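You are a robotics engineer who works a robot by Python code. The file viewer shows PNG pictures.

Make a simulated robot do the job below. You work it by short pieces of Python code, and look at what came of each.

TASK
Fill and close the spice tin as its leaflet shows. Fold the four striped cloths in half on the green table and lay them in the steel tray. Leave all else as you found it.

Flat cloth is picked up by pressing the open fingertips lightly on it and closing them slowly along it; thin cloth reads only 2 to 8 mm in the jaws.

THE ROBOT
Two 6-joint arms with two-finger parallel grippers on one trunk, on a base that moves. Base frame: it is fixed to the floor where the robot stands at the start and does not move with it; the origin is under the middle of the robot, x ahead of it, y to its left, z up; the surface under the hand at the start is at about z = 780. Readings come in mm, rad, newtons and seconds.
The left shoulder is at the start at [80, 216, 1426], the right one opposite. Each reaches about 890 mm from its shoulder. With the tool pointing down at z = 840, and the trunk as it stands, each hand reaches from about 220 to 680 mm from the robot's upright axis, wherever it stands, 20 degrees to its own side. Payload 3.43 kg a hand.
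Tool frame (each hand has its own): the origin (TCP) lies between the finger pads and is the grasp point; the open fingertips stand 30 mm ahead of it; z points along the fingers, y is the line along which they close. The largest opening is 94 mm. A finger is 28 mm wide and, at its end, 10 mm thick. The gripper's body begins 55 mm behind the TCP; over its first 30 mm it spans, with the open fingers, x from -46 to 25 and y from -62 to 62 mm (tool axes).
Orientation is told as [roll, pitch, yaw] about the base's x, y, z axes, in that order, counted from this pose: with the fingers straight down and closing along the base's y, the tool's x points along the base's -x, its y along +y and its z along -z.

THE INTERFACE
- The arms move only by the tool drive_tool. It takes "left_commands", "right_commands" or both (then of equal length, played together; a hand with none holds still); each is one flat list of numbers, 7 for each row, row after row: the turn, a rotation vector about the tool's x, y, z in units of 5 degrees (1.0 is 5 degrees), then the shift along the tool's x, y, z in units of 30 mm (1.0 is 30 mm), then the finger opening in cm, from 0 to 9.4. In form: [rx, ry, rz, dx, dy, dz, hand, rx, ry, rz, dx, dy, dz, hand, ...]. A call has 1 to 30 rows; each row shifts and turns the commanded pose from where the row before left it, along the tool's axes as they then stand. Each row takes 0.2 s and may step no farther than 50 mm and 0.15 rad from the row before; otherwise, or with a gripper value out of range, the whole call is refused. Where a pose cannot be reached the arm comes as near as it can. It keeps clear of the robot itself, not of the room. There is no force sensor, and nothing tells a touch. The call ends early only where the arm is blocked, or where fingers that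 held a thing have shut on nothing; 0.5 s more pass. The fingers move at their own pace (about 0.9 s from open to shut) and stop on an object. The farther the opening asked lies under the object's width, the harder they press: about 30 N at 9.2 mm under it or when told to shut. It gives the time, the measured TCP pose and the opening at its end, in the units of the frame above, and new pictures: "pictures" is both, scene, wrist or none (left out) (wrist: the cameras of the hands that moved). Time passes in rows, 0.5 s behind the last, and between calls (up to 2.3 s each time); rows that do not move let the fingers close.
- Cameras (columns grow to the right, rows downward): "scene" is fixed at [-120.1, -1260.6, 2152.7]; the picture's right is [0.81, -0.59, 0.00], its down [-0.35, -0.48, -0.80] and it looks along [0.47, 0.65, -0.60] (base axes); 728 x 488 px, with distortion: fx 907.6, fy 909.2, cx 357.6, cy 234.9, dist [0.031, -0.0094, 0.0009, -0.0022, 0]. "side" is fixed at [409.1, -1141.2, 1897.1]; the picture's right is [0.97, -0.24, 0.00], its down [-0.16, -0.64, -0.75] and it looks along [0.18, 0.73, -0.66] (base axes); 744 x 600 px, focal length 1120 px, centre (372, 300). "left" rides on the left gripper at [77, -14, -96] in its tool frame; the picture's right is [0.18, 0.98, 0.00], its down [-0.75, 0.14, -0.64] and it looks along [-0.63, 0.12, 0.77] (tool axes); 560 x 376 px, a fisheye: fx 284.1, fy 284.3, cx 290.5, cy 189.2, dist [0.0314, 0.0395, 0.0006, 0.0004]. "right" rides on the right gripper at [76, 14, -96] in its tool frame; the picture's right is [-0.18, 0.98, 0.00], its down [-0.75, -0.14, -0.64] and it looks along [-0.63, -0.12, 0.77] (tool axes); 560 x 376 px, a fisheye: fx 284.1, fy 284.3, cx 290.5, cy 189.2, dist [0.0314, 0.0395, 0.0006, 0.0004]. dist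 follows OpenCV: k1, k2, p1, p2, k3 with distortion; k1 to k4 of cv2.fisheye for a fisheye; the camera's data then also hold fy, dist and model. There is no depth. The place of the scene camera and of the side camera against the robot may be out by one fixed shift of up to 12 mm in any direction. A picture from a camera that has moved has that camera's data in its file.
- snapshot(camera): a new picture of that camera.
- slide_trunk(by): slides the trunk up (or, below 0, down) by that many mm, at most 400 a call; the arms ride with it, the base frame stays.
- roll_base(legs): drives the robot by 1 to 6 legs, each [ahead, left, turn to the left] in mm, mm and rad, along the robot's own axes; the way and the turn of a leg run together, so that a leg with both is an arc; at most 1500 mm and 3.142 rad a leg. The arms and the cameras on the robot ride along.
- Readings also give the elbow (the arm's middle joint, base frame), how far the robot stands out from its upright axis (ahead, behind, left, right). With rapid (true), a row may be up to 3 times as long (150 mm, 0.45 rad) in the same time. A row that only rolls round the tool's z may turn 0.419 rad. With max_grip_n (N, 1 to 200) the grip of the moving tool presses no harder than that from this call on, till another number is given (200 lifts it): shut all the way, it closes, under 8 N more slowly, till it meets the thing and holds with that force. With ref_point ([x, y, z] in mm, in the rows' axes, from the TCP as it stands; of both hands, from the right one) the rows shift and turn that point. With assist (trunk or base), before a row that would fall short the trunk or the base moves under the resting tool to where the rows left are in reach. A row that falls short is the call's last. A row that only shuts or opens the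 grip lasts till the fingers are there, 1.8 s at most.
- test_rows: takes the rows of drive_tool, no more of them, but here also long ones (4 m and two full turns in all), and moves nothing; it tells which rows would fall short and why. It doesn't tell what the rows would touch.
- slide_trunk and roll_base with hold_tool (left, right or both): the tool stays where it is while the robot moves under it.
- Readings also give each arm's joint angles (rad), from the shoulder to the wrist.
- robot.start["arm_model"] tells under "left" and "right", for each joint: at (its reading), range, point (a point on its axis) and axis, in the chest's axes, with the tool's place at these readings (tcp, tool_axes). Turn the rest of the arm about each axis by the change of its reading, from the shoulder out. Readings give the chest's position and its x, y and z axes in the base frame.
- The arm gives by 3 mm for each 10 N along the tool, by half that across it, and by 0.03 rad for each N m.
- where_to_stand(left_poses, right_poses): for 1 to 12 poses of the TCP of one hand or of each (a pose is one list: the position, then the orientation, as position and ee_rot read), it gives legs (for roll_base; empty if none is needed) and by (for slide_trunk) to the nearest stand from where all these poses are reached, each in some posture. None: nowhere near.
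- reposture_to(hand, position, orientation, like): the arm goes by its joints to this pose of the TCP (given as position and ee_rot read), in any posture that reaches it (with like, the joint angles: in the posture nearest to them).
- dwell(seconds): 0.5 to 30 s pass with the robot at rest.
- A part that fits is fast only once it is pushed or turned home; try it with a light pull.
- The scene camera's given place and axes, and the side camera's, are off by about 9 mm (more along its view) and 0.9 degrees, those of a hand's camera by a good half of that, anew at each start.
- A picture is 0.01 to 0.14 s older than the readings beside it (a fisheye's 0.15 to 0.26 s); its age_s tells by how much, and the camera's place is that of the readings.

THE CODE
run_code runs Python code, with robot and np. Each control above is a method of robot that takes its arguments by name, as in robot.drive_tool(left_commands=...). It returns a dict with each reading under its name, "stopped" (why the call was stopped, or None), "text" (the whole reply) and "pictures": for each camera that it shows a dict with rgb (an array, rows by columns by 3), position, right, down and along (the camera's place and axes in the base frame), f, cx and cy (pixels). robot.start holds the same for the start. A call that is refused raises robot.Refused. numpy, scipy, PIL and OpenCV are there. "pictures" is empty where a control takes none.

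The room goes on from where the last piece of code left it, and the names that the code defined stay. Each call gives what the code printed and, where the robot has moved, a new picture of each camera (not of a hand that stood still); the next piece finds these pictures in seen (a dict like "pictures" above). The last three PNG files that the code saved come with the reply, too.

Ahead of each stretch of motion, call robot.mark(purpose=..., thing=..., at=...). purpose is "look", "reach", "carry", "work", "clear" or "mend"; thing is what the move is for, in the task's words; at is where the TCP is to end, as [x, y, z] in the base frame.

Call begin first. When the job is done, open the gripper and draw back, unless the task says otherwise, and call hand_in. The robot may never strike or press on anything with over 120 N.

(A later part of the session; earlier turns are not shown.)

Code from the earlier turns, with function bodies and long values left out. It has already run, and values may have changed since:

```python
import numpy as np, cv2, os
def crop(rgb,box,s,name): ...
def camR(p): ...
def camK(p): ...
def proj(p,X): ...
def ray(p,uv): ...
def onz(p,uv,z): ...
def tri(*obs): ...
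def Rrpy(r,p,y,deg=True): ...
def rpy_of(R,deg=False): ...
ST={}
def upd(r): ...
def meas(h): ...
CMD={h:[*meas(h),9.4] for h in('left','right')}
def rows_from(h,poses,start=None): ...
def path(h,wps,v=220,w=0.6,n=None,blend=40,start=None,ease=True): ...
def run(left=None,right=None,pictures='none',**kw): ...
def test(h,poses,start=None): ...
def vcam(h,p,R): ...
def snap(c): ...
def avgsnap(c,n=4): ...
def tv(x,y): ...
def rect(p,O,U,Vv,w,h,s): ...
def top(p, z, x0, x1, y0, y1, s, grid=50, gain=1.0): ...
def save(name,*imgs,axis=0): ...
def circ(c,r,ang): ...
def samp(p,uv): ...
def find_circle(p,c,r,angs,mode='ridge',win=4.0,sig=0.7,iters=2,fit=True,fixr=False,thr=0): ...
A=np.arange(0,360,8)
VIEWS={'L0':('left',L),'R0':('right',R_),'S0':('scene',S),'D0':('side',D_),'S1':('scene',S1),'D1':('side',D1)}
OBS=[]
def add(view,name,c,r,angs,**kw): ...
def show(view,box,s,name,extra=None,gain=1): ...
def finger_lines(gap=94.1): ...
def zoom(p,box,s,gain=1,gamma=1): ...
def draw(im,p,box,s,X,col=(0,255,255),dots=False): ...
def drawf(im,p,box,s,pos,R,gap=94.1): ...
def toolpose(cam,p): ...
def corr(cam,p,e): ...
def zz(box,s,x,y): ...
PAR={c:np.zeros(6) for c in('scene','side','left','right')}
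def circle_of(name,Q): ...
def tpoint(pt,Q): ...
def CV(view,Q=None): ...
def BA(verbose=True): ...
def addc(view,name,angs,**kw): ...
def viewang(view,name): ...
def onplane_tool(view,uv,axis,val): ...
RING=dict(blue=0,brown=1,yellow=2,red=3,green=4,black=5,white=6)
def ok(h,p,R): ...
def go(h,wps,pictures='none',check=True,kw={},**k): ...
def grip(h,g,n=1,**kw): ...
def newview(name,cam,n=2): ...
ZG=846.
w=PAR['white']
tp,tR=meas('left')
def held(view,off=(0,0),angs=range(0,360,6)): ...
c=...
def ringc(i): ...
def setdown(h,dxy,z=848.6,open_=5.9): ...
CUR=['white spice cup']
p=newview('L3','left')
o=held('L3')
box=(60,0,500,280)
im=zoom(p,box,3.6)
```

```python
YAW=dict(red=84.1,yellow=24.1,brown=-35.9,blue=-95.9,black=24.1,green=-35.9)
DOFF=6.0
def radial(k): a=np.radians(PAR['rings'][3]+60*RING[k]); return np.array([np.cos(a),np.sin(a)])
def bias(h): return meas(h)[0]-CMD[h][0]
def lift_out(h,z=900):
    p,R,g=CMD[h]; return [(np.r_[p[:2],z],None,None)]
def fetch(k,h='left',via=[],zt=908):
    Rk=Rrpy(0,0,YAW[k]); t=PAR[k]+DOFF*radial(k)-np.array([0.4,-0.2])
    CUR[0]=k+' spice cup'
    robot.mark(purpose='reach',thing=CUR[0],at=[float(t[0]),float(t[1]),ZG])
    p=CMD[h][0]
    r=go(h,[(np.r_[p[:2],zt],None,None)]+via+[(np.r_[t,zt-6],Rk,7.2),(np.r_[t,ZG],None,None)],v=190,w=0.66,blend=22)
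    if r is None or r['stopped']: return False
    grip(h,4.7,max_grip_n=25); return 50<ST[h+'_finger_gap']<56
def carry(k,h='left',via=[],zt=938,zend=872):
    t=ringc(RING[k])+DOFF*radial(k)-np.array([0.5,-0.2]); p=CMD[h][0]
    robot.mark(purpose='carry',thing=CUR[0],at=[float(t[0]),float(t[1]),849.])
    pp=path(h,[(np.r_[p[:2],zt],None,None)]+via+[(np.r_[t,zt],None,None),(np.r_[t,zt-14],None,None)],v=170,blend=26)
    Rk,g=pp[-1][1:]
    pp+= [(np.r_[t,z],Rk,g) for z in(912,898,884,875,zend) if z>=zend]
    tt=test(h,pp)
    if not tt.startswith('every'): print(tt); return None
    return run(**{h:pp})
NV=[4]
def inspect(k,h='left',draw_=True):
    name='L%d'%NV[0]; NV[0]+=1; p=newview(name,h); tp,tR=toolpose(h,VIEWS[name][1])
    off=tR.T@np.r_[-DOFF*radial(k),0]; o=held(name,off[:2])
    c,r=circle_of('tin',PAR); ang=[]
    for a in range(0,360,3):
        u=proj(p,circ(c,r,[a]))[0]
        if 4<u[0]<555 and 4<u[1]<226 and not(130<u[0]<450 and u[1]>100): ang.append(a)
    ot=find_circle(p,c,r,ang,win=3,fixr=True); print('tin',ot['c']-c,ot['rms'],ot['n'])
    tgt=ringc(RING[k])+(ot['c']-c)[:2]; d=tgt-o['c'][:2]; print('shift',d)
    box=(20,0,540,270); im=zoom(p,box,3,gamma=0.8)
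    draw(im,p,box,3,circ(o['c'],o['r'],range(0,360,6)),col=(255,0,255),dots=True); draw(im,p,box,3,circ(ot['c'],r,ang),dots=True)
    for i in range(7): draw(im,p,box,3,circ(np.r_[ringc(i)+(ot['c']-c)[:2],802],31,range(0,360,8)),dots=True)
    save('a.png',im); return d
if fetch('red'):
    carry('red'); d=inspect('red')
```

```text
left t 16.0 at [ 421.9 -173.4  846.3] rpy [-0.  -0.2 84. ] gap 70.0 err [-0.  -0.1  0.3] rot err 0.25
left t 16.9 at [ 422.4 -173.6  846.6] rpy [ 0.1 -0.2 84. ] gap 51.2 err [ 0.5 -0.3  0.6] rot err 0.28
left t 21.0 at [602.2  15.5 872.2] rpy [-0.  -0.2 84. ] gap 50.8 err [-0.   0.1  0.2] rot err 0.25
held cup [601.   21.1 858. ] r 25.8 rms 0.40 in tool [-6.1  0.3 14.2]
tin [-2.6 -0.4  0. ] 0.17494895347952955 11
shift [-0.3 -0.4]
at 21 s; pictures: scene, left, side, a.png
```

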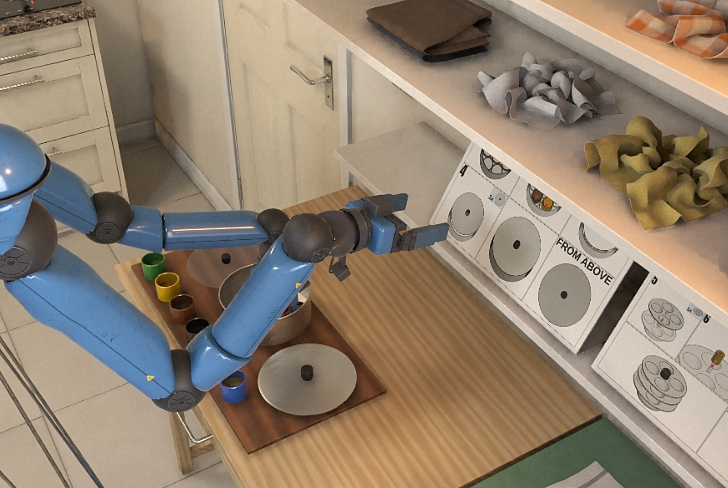

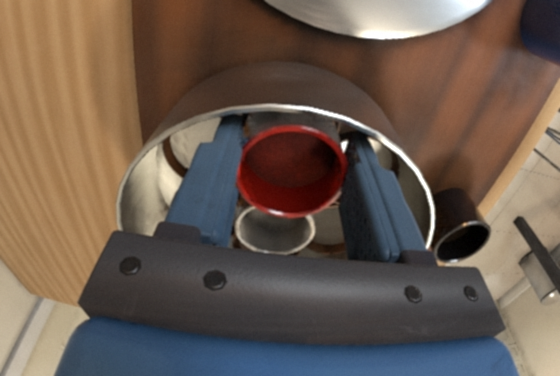

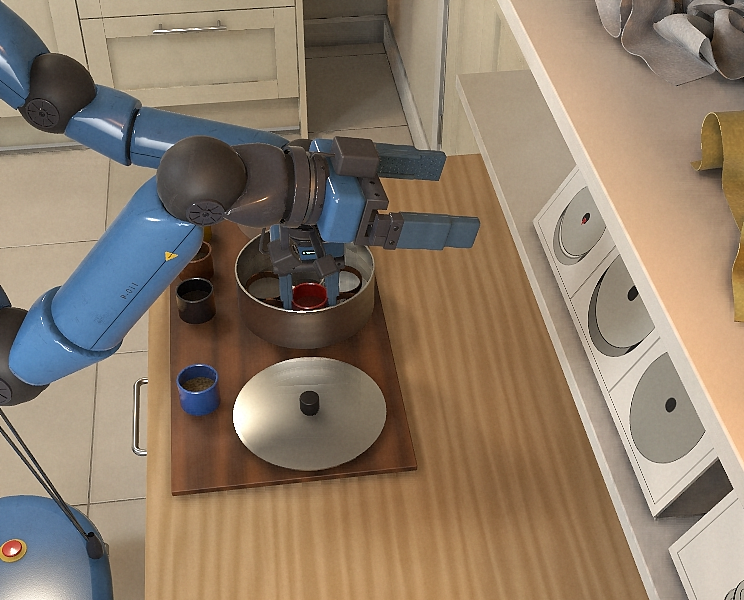

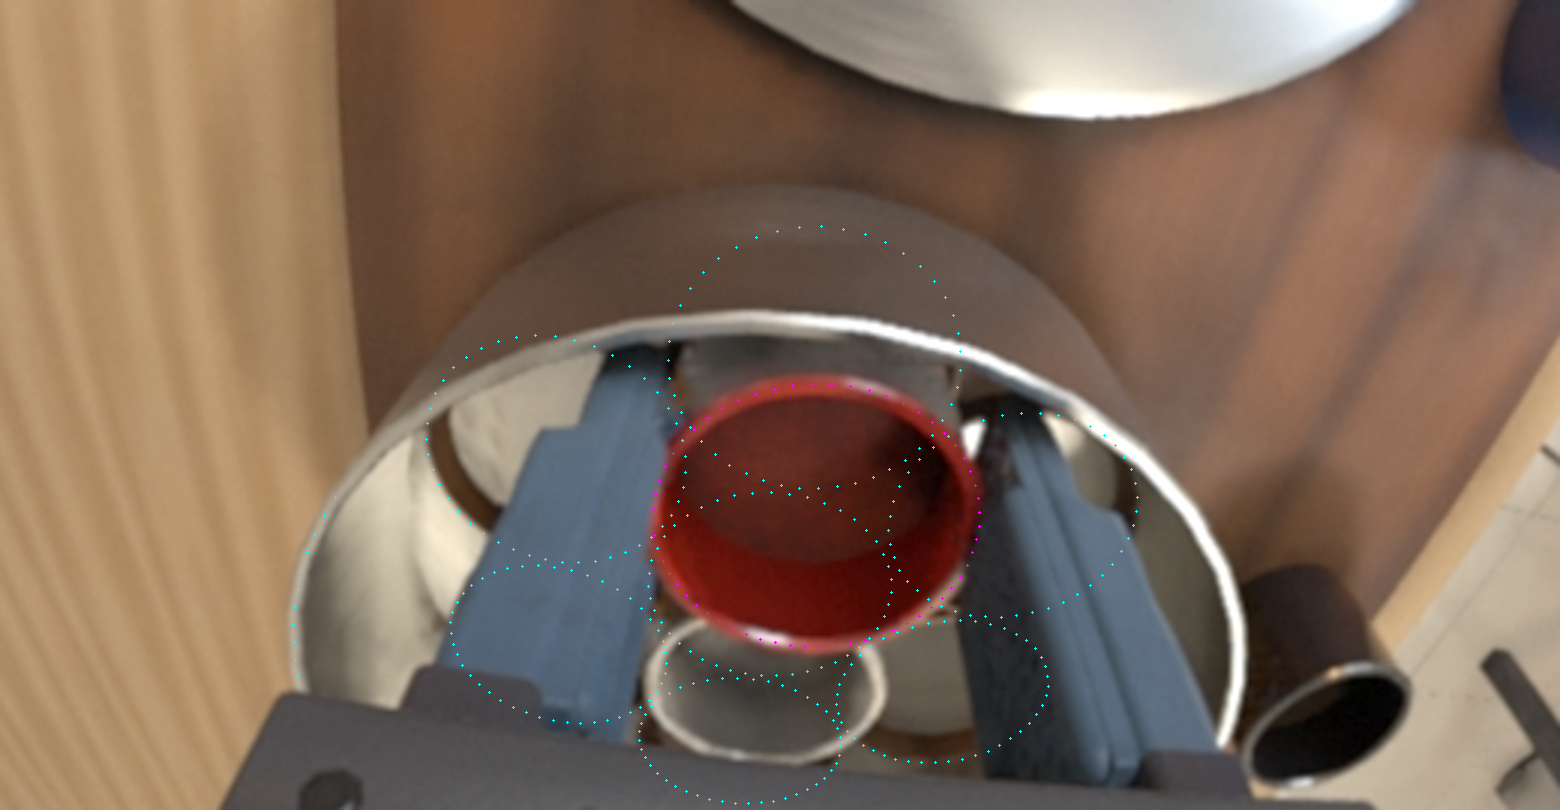

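```python
addc('L4','tin',range(170,365,3)); addc('L4','lid',range(60,135,3),mode='fall'); addc('L4','black',A)
BA(False)
o=held('L4',(-6,0)); ot=find_circle(CV('L4'),*circle_of('tin',PAR),range(170,365,3),win=3); print(ot['c'],ot['r'],ot['rms'])
ow=find_circle(CV('L4'),np.r_[ringc(6),834.5],25.9,range(-10,190,6)); print('white',ow['c'],ow['r'])
print(ringc(3)-o['c'][:2], PAR['eL4'],PAR['eL2'])
```

```text
L4 tin [-2.5 -0.3  0. ] r 99.0 rms 0.24 n 52
L4 lid [-3.   0.8  0. ] r 100.6 rms 0.15 n 24
L4 black [-4.9  1.2  0. ] r 27.5 rms 0.33 n 24
scene [2.95, 4.67, -0.2, 0.22, -0.1, -0.71] +- [2.6, 2.3, 3.1, 0.1, 0.1, 0.1]
side [-4.85, 2.8, 6.28, 0.29, -0.3, -0.05] +- [1.6, 1.1, 2.4, 0.1, 0.1, 0.1]
left [-1.21, 1.0, 4.71, -0.3, -0.19, -0.44] +- [0.3, 0.4, 0.6, 0.1, 0.1, 0.1]
right [-3.51, -2.21, -12.78, -0.07, 0.48, -0.13] +- [0.3, 0.5, 0.6, 0.1, 0.1, 0.1]
green [477.36, 369.31] +- [0.6, 0.7]
yellow [468.25, 279.69] +- [0.5, 0.6]
brown [459.08, 189.99] +- [0.4, 0.5]
black [450.0, 100.53] +- [0.4, 0.4]
white [440.8, 10.89] +- [0.4, 0.4]
blue [431.6, -78.26] +- [0.4, 0.4]
red [422.55, -167.7] +- [0.5, 0.5]
cup [831.97, 25.9] +- [0.7, 0.1]
tin [609.17, 84.51, 859.22, 98.68] +- [0.4, 0.4, 0.8, 0.2]
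lid [569.7, -137.34, 797.06, 101.26] +- [0.4, 0.4, 0.8, 0.2]
clear [632.02, 303.06, 790.21, 95.12] +- [1.1, 0.7, 1.3, 0.5]
scr [23.09, 40.0, 21.97, -62.84] +- [0.8, 0.6, 0.3, 0.8]
body [21.51, 48.66, -53.39] +- [1.0, 0.9, 1.0]
k6 [821.49, -547.71, 1171.06] +- [1.2, 1.0, 1.2]
k5 [841.7, -415.15, 1184.66] +- [1.3, 1.0, 1.1]
br [785.3, -619.1, 1113.12] +- [1.2, 1.1, 1.3]
tip [0.07, 0.0, -0.27] +- [0.2, 0.7, 0.5]
rings [609.46, 84.17, 63.87, 84.08] +- [0.5, 0.4, 0.2, 0.1]
ringz [798.42, 791.7, 28.79] +- [0.9, 0.9, 0.2]
held cup [602.8  21.2 858. ] r 25.7 rms 0.34 in tool [-6.4 -1.4 14.2]
[609.1  83.9 859.2] 98.26708214327942 0.2598439509390226
white [609.2  85.5 834.5] 26.0785273140505
[-0.  -0.4] [-1.2  0.1  0.3 -0.1  0.1  0. ] [-0.6 -0.4 -1.1 -0.1  0.   0. ]
at 21 s; pictures: none, as the robot has not moved
```

```python
def inspect(k,h='left'):
    name='L%d'%NV[0]; NV[0]+=1; p=newview(name,h); tp,tR=toolpose(h,VIEWS[name][1])
    off=tR.T@np.r_[-DOFF*radial(k),0]; o=held(name,off[:2])
    c,r=circle_of('tin',PAR); ang=[]
    for a in np.arange(0,360,3):
        X=circ(c,r,[a]); u=proj(p,X)[0]
        if not(4<u[0]<555 and 4<u[1]<226+(u[0]-120)*0.08): continue
        o_=tR.T@(p['position']-tp); e=tR.T@(X[0]-tp); q=o_+np.linspace(0,1,60)[:,None]*(e-o_)
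        if np.any((abs(q[:,0])<19)&(abs(q[:,1])<46)&(q[:,2]<32)&(q[:,2]>-60)): continue
        ang.append(a)
    ot=find_circle(p,c,r,ang,win=4); print('tin',ot['c']-c,'r %.1f rms %.2f'%(ot['r'],ot['rms']),ot['n'])
    ot=find_circle(p,c,98.5,ang,win=4,fixr=True); print('tin fixed r',ot['c']-c)
    tgt=ringc(RING[k])+(ot['c']-c)[:2]; d=tgt-o['c'][:2]; print('shift',d)
    box=(20,0,540,270); im=zoom(p,box,3,gamma=0.8)
    draw(im,p,box,3,circ(o['c'],o['r'],range(0,360,6)),col=(255,0,255),dots=True); draw(im,p,box,3,circ(ot['c'],r,ang),dots=True)
    for i in range(7): draw(im,p,box,3,circ(np.r_[ringc(i)+(ot['c']-c)[:2],802],31,range(0,360,8)),dots=True)
    save('a.png',im); return d
def after(k,h='left',name='b.png'):
    nm='L%d'%NV[0]; NV[0]+=1; p=newview(nm,h,1); tp,tR=toolpose(h,VIEWS[nm][1]); o=held(nm,(tR.T@np.r_[-DOFF*radial(k),0])[:2])
    print('off ring',o['c'][:2]-ringc(RING[k])); save(name,zoom(p,(20,0,540,270),2,gamma=0.8)); return o
setdown('left',[0,-0.3],z=849.3); o=after('red')
seated=bias('left')[2]<2 and o['r']<26.6 and np.linalg.norm(o['c'][:2]-ringc(3))<3.5
if seated and fetch('yellow'):
    carry('yellow'); d=inspect('yellow')
```

```text
left t 22.3 at [602.8  15.2 850.6] rpy [-0.  -0.2 84. ] gap 50.8 err [0.6 0.1 1.3] rot err 0.25
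left t 23.1 at [603.   15.2 849.8] rpy [ 0.1 -0.2 84. ] gap 58.7 err [0.8 0.1 0.5] rot err 0.28
held cup [602.1  22.8 835.6] r 25.6 rms 0.30 in tool [-8.2  0.1 14.2]
off ring [-0.6  2. ]
left t 26.2 at [462.6 278.  846.2] rpy [-0.3  0.1 24.3] gap 72.9 err [0.2 0.6 0.2] rot err 0.36
left t 27.6 at [463.1 278.  845.6] rpy [-0.3  0.1 24.3] gap 52.8 err [ 0.7  0.6 -0.4] rot err 0.36
left t 31.4 at [546.1  56.7 871.9] rpy [-0.1  0.1 24.2] gap 52.8 err [ 1.1  0.7 -0.1] rot err 0.18
held cup [552.2  58.9 857.6] r 26.0 rms 0.44 in tool [-7.  -0.9 14.2]
tin [-0.8 -0.4  0. ] r 97.7 rms 0.23 43
tin fixed r [-0.   0.1  0. ]
shift [-1.2 -0.5]
at 31 s; pictures: scene, left, side, b.png, a.png
```

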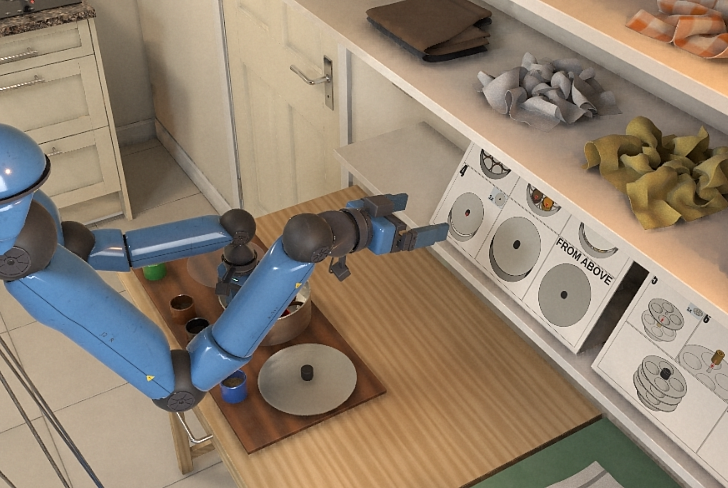

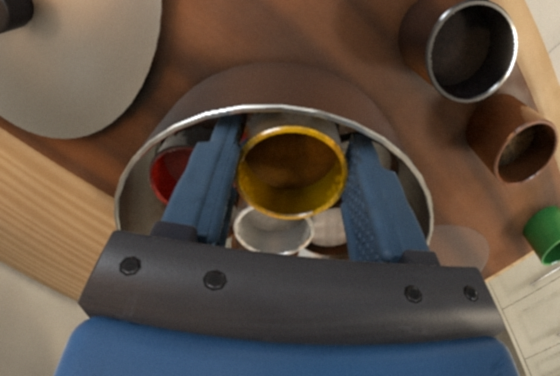

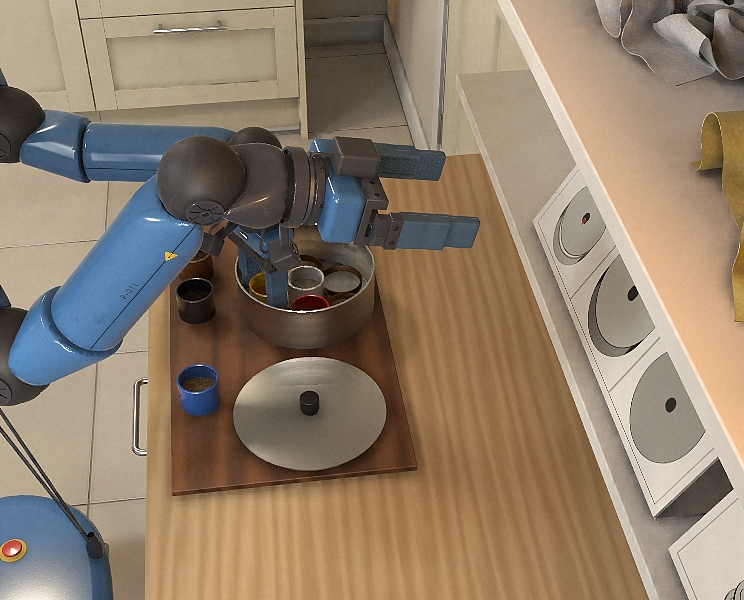

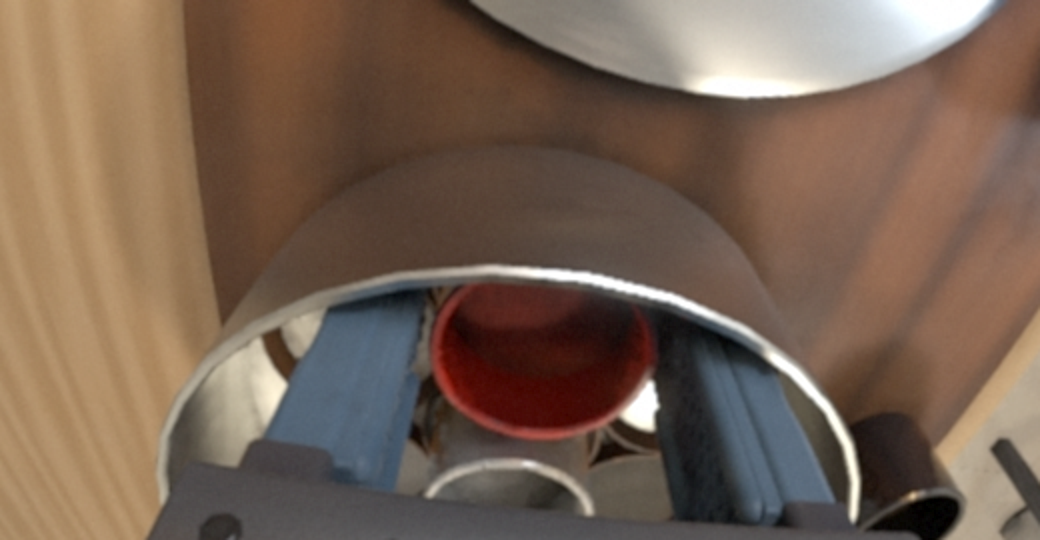

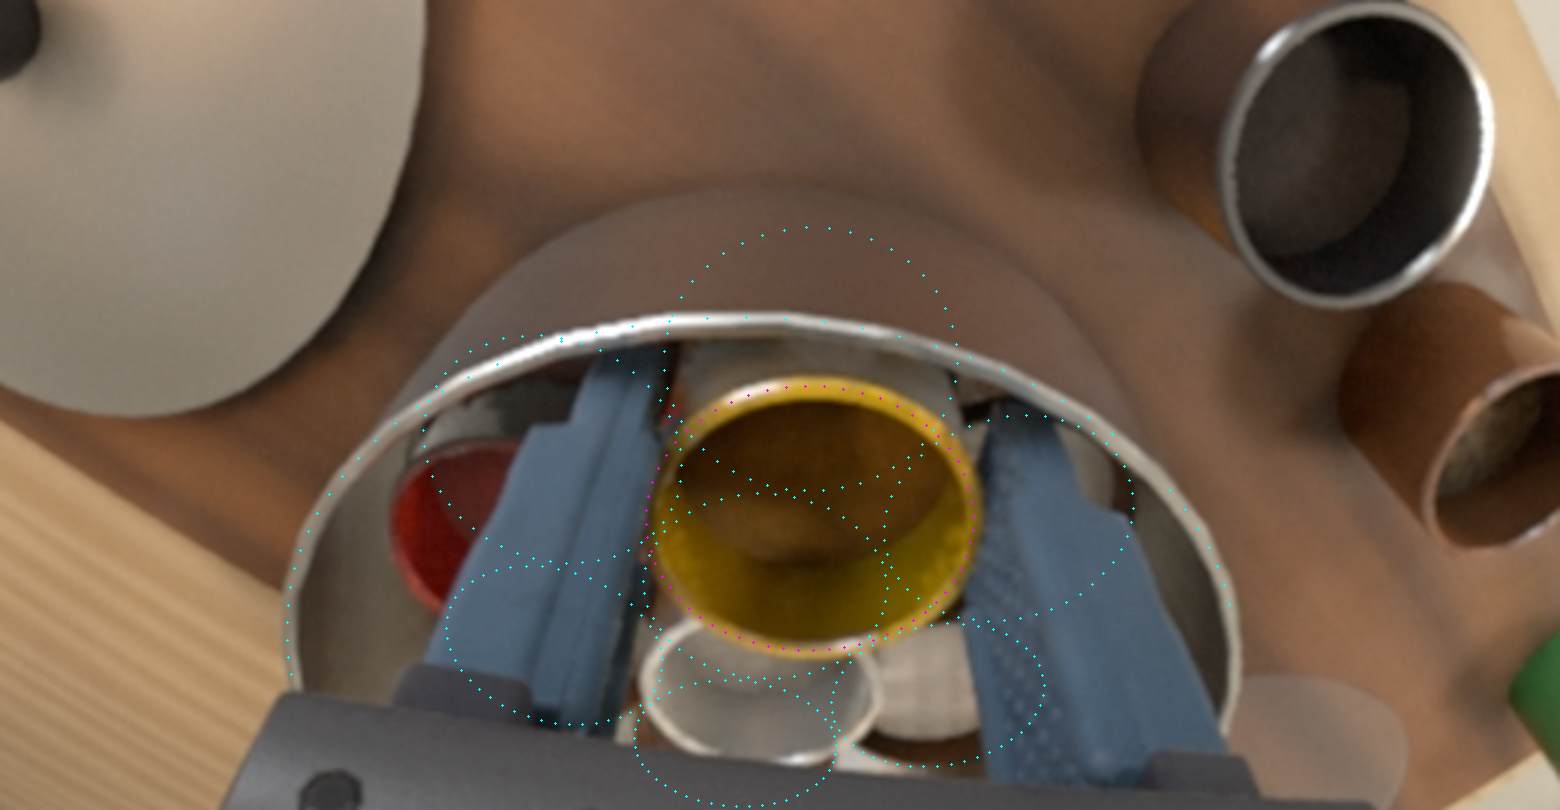

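```python
def place(k,d):
    setdown('left',d,z=849.3,open_=5.8); o=after(k)
    return bias('left')[2]<2 and o['r']<26.7 and np.linalg.norm(o['c'][:2]-ringc(RING[k]))<3.5
if place('yellow',[-1.2,-0.5]) and fetch('brown'):
    carry('brown'); d=inspect('brown')
```

```text
left t 32.6 at [545.2  55.8 849.6] rpy [-0.2  0.1 24.2] gap 52.8 err [1.4 0.3 0.3] rot err 0.27
left t 33.3 at [544.5  56.4 849.2] rpy [-0.2  0.1 24.2] gap 57.8 err [ 0.7  0.9 -0.1] rot err 0.27
held cup [551.7  59.5 834.8] r 25.7 rms 0.24 in tool [-8.3 -0.4 14.2]
off ring [0.7 1.2]
left t 36.5 at [454.5 194.4 845.9] rpy [ -0.2  -0.1 -36.1] gap 72.9 err [ 0.7  0.7 -0.1] rot err 0.29
left t 37.7 at [454.8 194.4 846.2] rpy [ -0.3   0.  -36.1] gap 53.1 err [1.  0.7 0.2] rot err 0.35
left t 40.8 at [553.8 126.5 871.7] rpy [ -0.2   0.  -36.1] gap 53.1 err [ 1.6  1.  -0.3] rot err 0.26
held cup [557.5 121.4 857.2] r 26.1 rms 0.47 in tool [-5.5 -1.7 14.2]
tin [-2.5  1.9  0. ] r 96.3 rms 0.22 43
tin fixed r [0.  1.6 0. ]
shift [0.1 2. ]
at 41 s; pictures: scene, left, side, b.png, a.png
```

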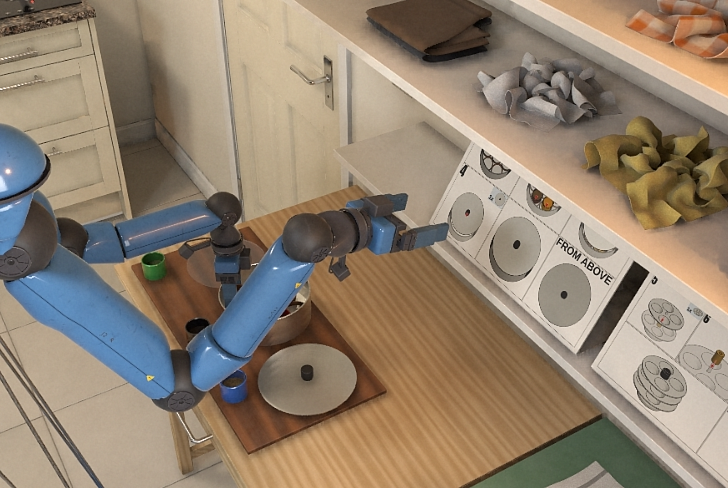

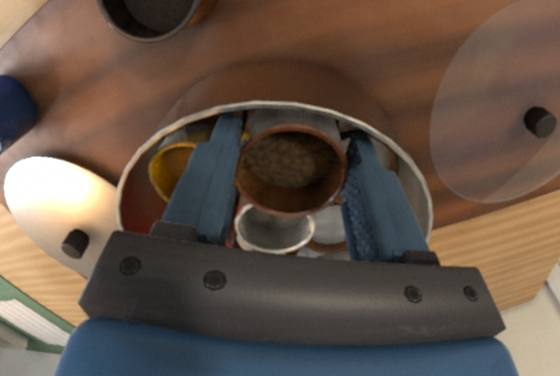

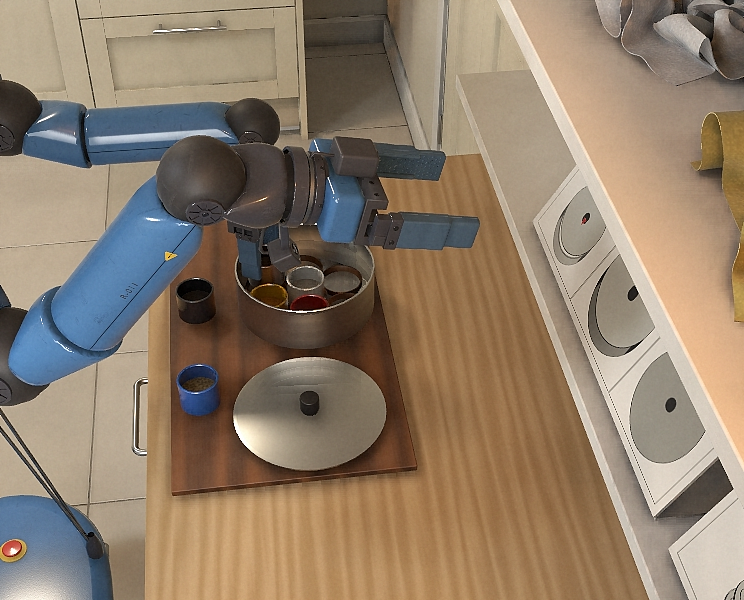

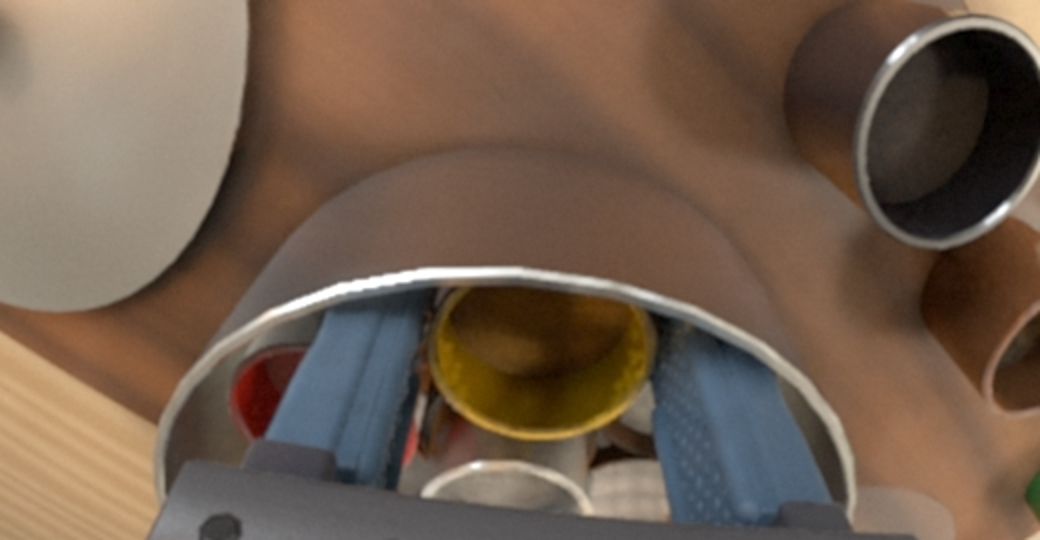

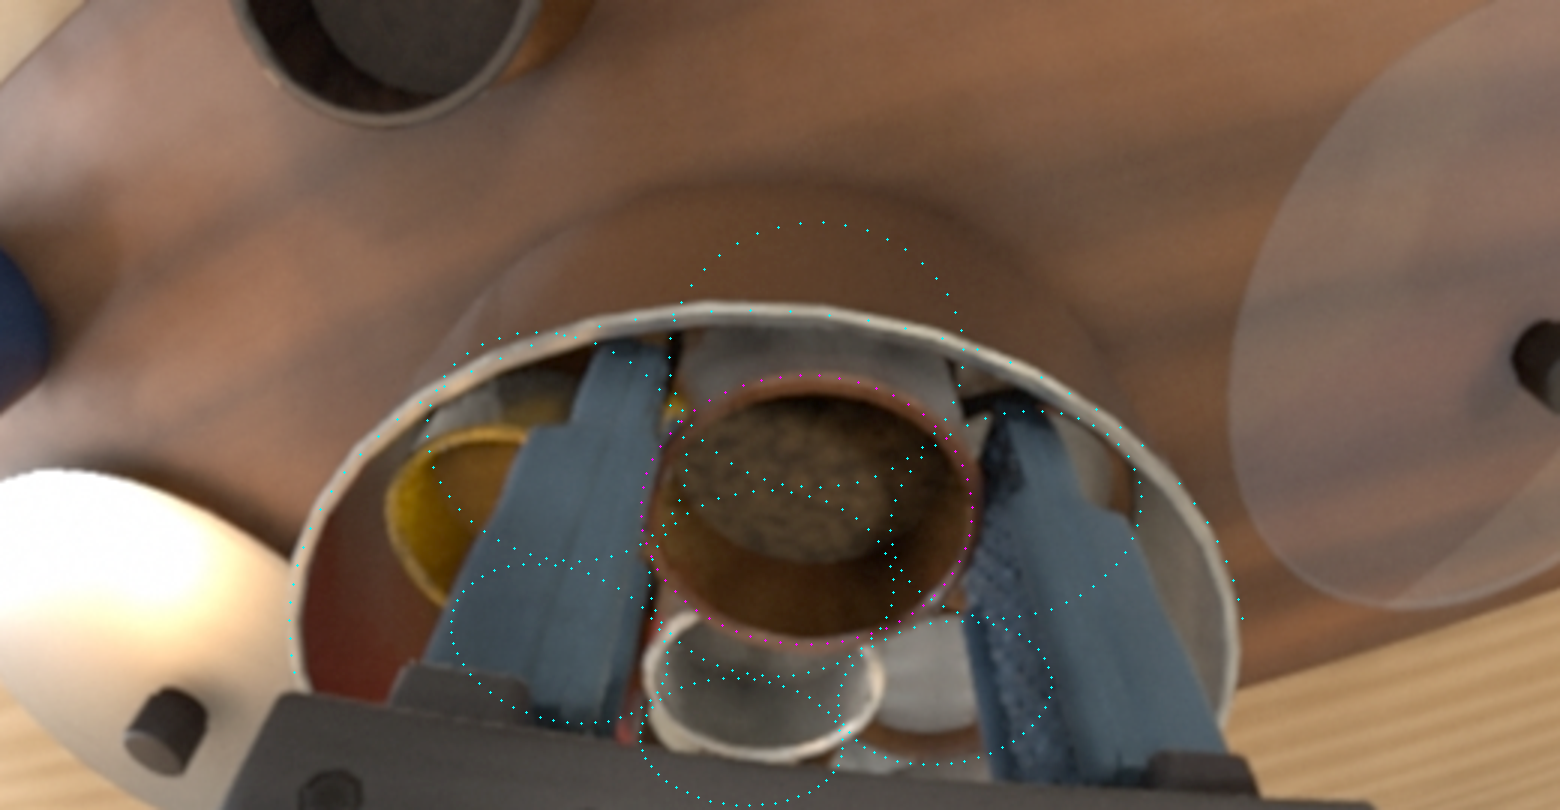

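```python
if place('brown',[-1.0,0.9]):
    if fetch('blue',via=[([500,60,912],Rrpy(0,0,-60),6.6)]):
        carry('blue'); d=inspect('blue')
```

```text
left t 42.1 at [552.7 127.2 850.2] rpy [ -0.3   0.  -36.1] gap 53.1 err [1.5 0.8 0.9] rot err 0.35
left t 43.1 at [552.5 126.7 849.2] rpy [  0.2   0.  -36.1] gap 58.1 err [ 1.3  0.3 -0.1] rot err 0.26
held cup [558.9 121.1 835. ] r 25.5 rms 0.25 in tool [-7.7 -0.6 14.2]
off ring [ 1.3 -0.7]
left t 46.2 at [432.4 -71.4 845.6] rpy [  0.1  -0.1 -95.9] gap 71.9 err [ 0.6  0.7 -0.4] rot err 0.16
left t 47.7 at [432.2 -71.  845.8] rpy [  0.1  -0.1 -95.9] gap 50.8 err [ 0.4  1.1 -0.2] rot err 0.16
left t 51.8 at [617.4 154.7 871.9] rpy [  0.1  -0.1 -95.9] gap 50.8 err [ 1.4  0.7 -0.1] rot err 0.16
held cup [616.3 146.3 857.6] r 25.9 rms 0.27 in tool [-6.7 -0.9 14.2]
tin [1.  2.7 0. ] r 96.6 rms 0.26 38
tin fixed r [2.  0.7 0. ]
shift [1.6 2.2]
at 52 s; pictures: scene, left, side, b.png, a.png
```

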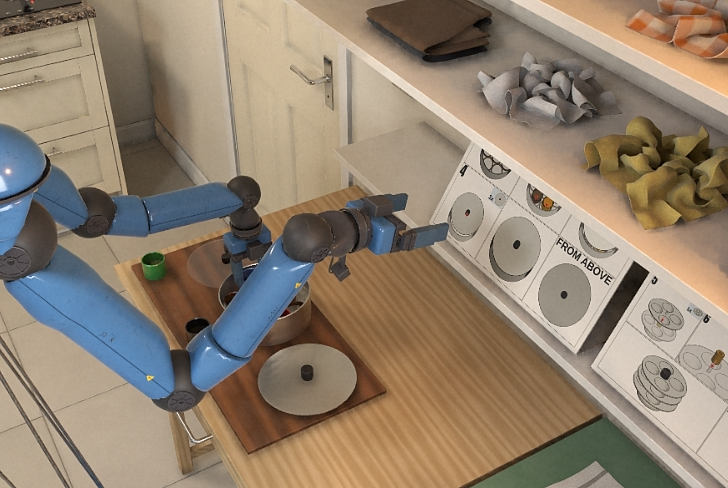

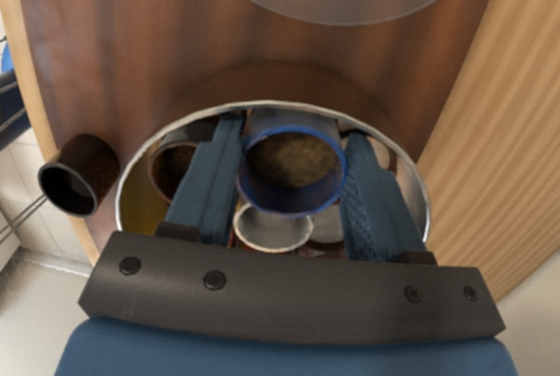

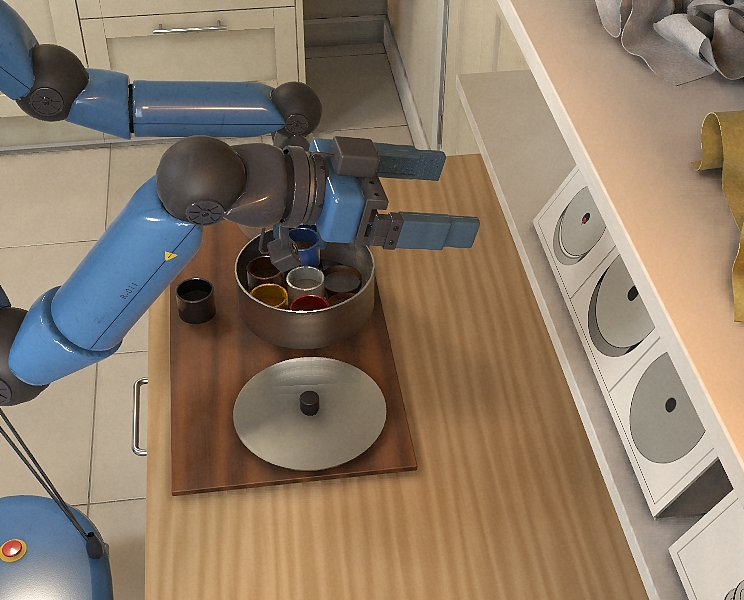

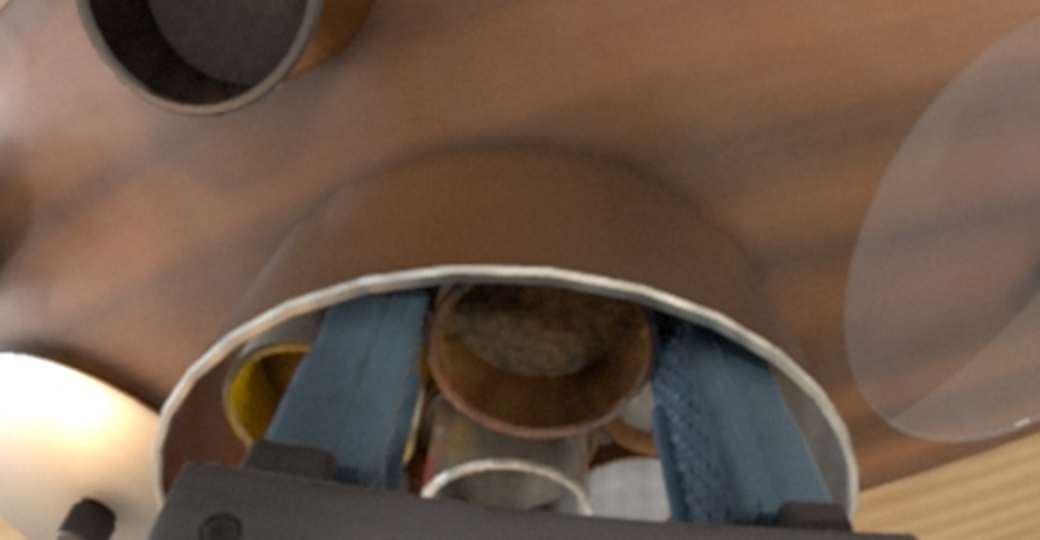

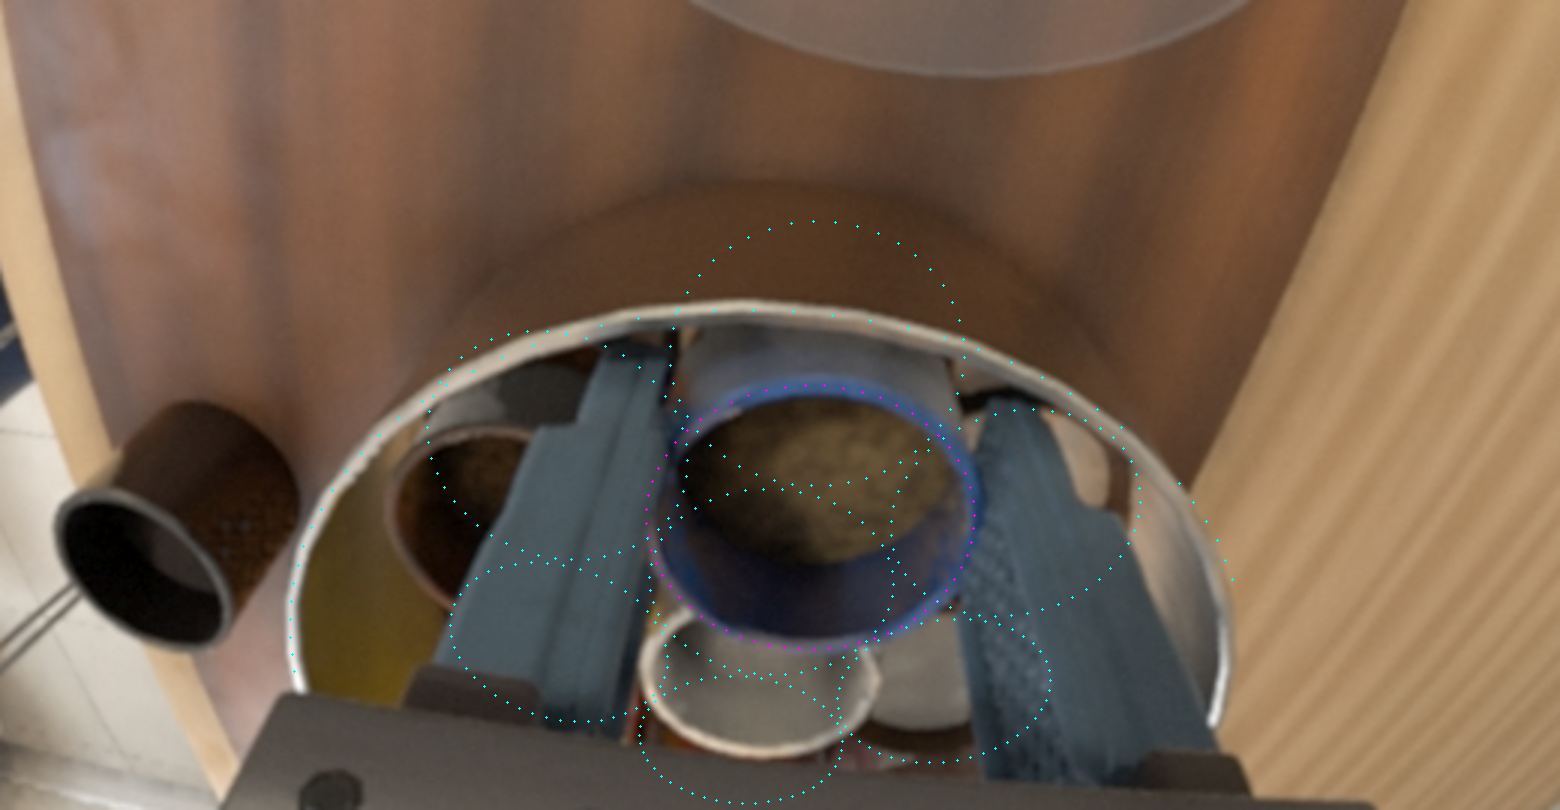

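```python
if place('blue',[0.3,1.8]):
    if fetch('black'):
        k='black'; t=ringc(RING[k])+DOFF*radial(k)-np.array([0.5,-0.2]); p=CMD['left'][0]
        robot.mark(purpose='carry',thing=CUR[0],at=[float(t[0]),float(t[1]),849.])
        go('left',[(np.r_[p[:2],938],None,None),(np.r_[t,938],None,None)],v=170,blend=26)
        for kk in('black','green'):
            tt=ringc(RING[kk])+DOFF*radial(kk)
            print(robot.test_rows(left_commands=rows_from('left',[(np.r_[tt,847],Rrpy(0,0,YAW[kk]),5)]))['text'])
```

```text
left t 53.1 at [617.1 156.4 849.7] rpy [  0.1  -0.1 -95.9] gap 50.8 err [0.8 0.6 0.4] rot err 0.16
left t 53.9 at [617.5 156.3 849.2] rpy [  0.1  -0.1 -95.9] gap 57.8 err [ 1.2  0.5 -0.1] rot err 0.16
held cup [616.8 147.2 835. ] r 25.9 rms 0.20 in tool [-7.4 -0.4 14.2]
off ring [ 0.9 -0.7]
left t 58.5 at [456.2 103.9 844.8] rpy [-0.1  0.  24.4] gap 71.9 err [ 1.1  0.7 -1.2] rot err 0.33
left t 59.6 at [455.3 103.7 845.3] rpy [-0.1  0.  24. ] gap 52.8 err [ 0.2  0.5 -0.7] rot err 0.15
left t 62.3 at [673.4 114.4 937.1] rpy [-0.1  0.  24. ] gap 52.8 err [ 0.8  1.3 -0.9] rot err 0.15
left hand would fall short: row 1 (row 1: the arm is stretched; short by 46.0 mm and 0.0 rad; the last pose is in reach with the trunk moved by -50.0 mm; with assist the robot looks for a place from which the rows are in reach)
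left hand would fall short: row 1 (row 1: the arm is stretched; short by 65.0 mm and 0.593 rad; the last pose is in reach with the trunk moved by -200.0 mm; with assist the robot looks for a place from which the rows are in reach)
at 62 s; pictures: scene, left, side, b.png
```

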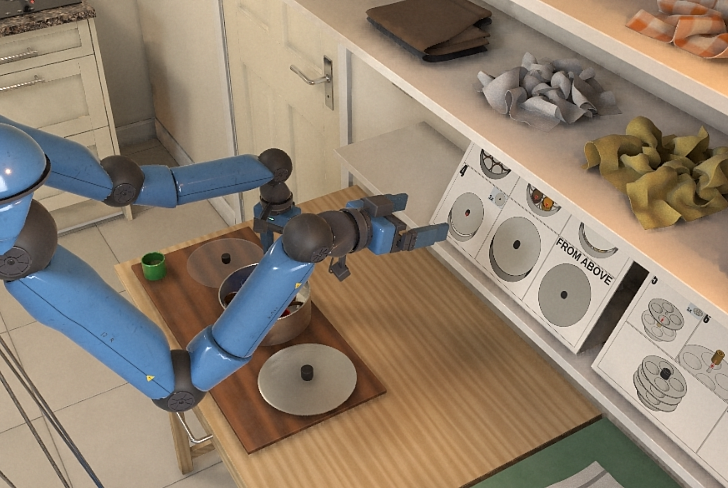

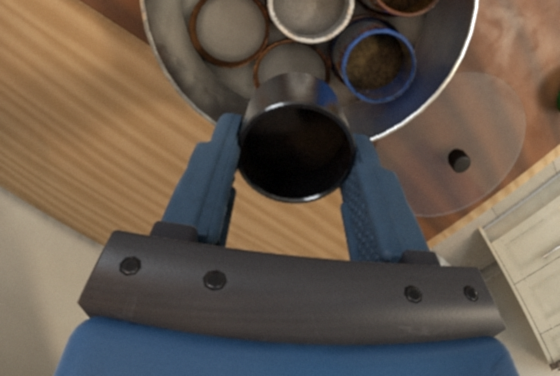

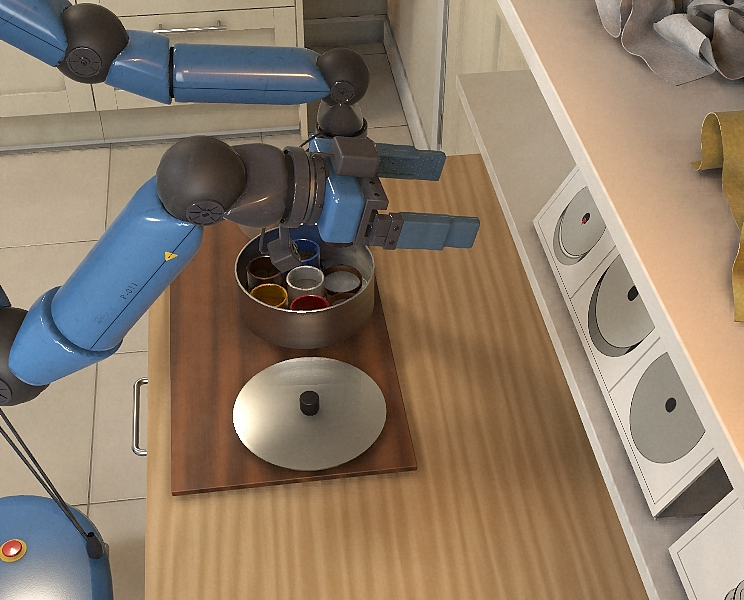

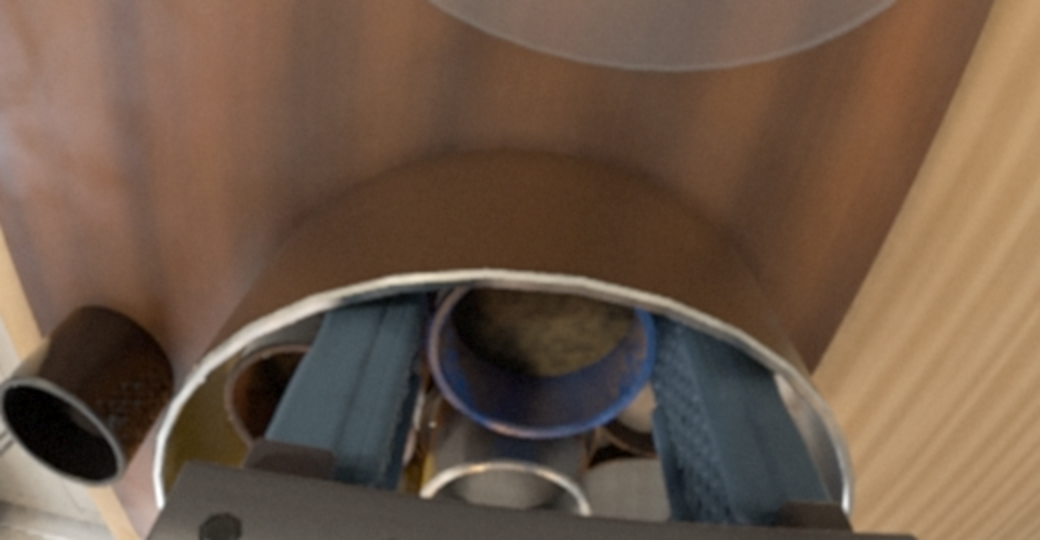

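```python
def resync(h):
    p,R=meas(h); CMD[h][0]=p; CMD[h][1]=R
r=robot.slide_trunk(by=-100,hold_tool='left'); upd(r); print(r['text'])
resync('left'); resync('right')
k='black'; t=ringc(RING[k])+DOFF*radial(k); Rk=Rrpy(0,0,YAW[k])
for kk in('black','green'):
    tt=ringc(RING[kk])+DOFF*radial(kk)
    print(robot.test_rows(left_commands=rows_from('left',[(np.r_[tt,847],Rrpy(0,0,YAW[kk]),5)]))['text'])
run(left=[(np.r_[t,z],Rk,4.7) for z in(930,916,900,885,875,872)])
d=inspect('black')
```

```text
time_s: 64.3
left_position: [673.0, 114.5, 937.6]
left_ee_rot: [0.0, 0.0, 0.419]
left_finger_gap: 52.8
left_joint angles: [-0.169, 0.794, 0.0, 1.033, 0.0, -1.827, 0.588]
left_elbow: [361.0, 168.0, 1098.0]
right_position: [649.6, -355.6, 1190.1]
right_ee_rot: [0.003, -1.327, -0.005]
right_finger_gap: 94.1
right_joint angles: [0.361, 0.405, 0.0, 2.098, 0.372, -1.216, -0.223]
right_elbow: [246.0, -278.0, 1007.0]
trunk travel left (down, up): [-657.0, 183.0]
robot x, y, heading: [-1.5, 2.7, -0.004]
stands out: [720.0, 330.0, 300.0, 420.0]
chest position: [0.5, -0.0, 1325.2]
chest axes: [[1.0, 0.0, -0.0004], [0.0, 1.0, 0.0], [0.0004, 0.0, 1.0]]
every row is in reach
every row is in reach
left t 65.7 at [672.7 112.5 871.6] rpy [ 0.  0. 24.] gap 52.8 err [-0.4 -0.4 -0.4] rot err 0.09
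held cup [668.  109.9 857.4] r 26.5 rms 0.39 in tool [ 4.9 -0.6 14.2]
tin [-2.   0.4  0. ] r 97.6 rms 0.32 34
tin fixed r [-3.4 -0.5  0. ]
shift [-3.7 -0.1]
at 66 s; pictures: scene, right, left, side, a.png
```

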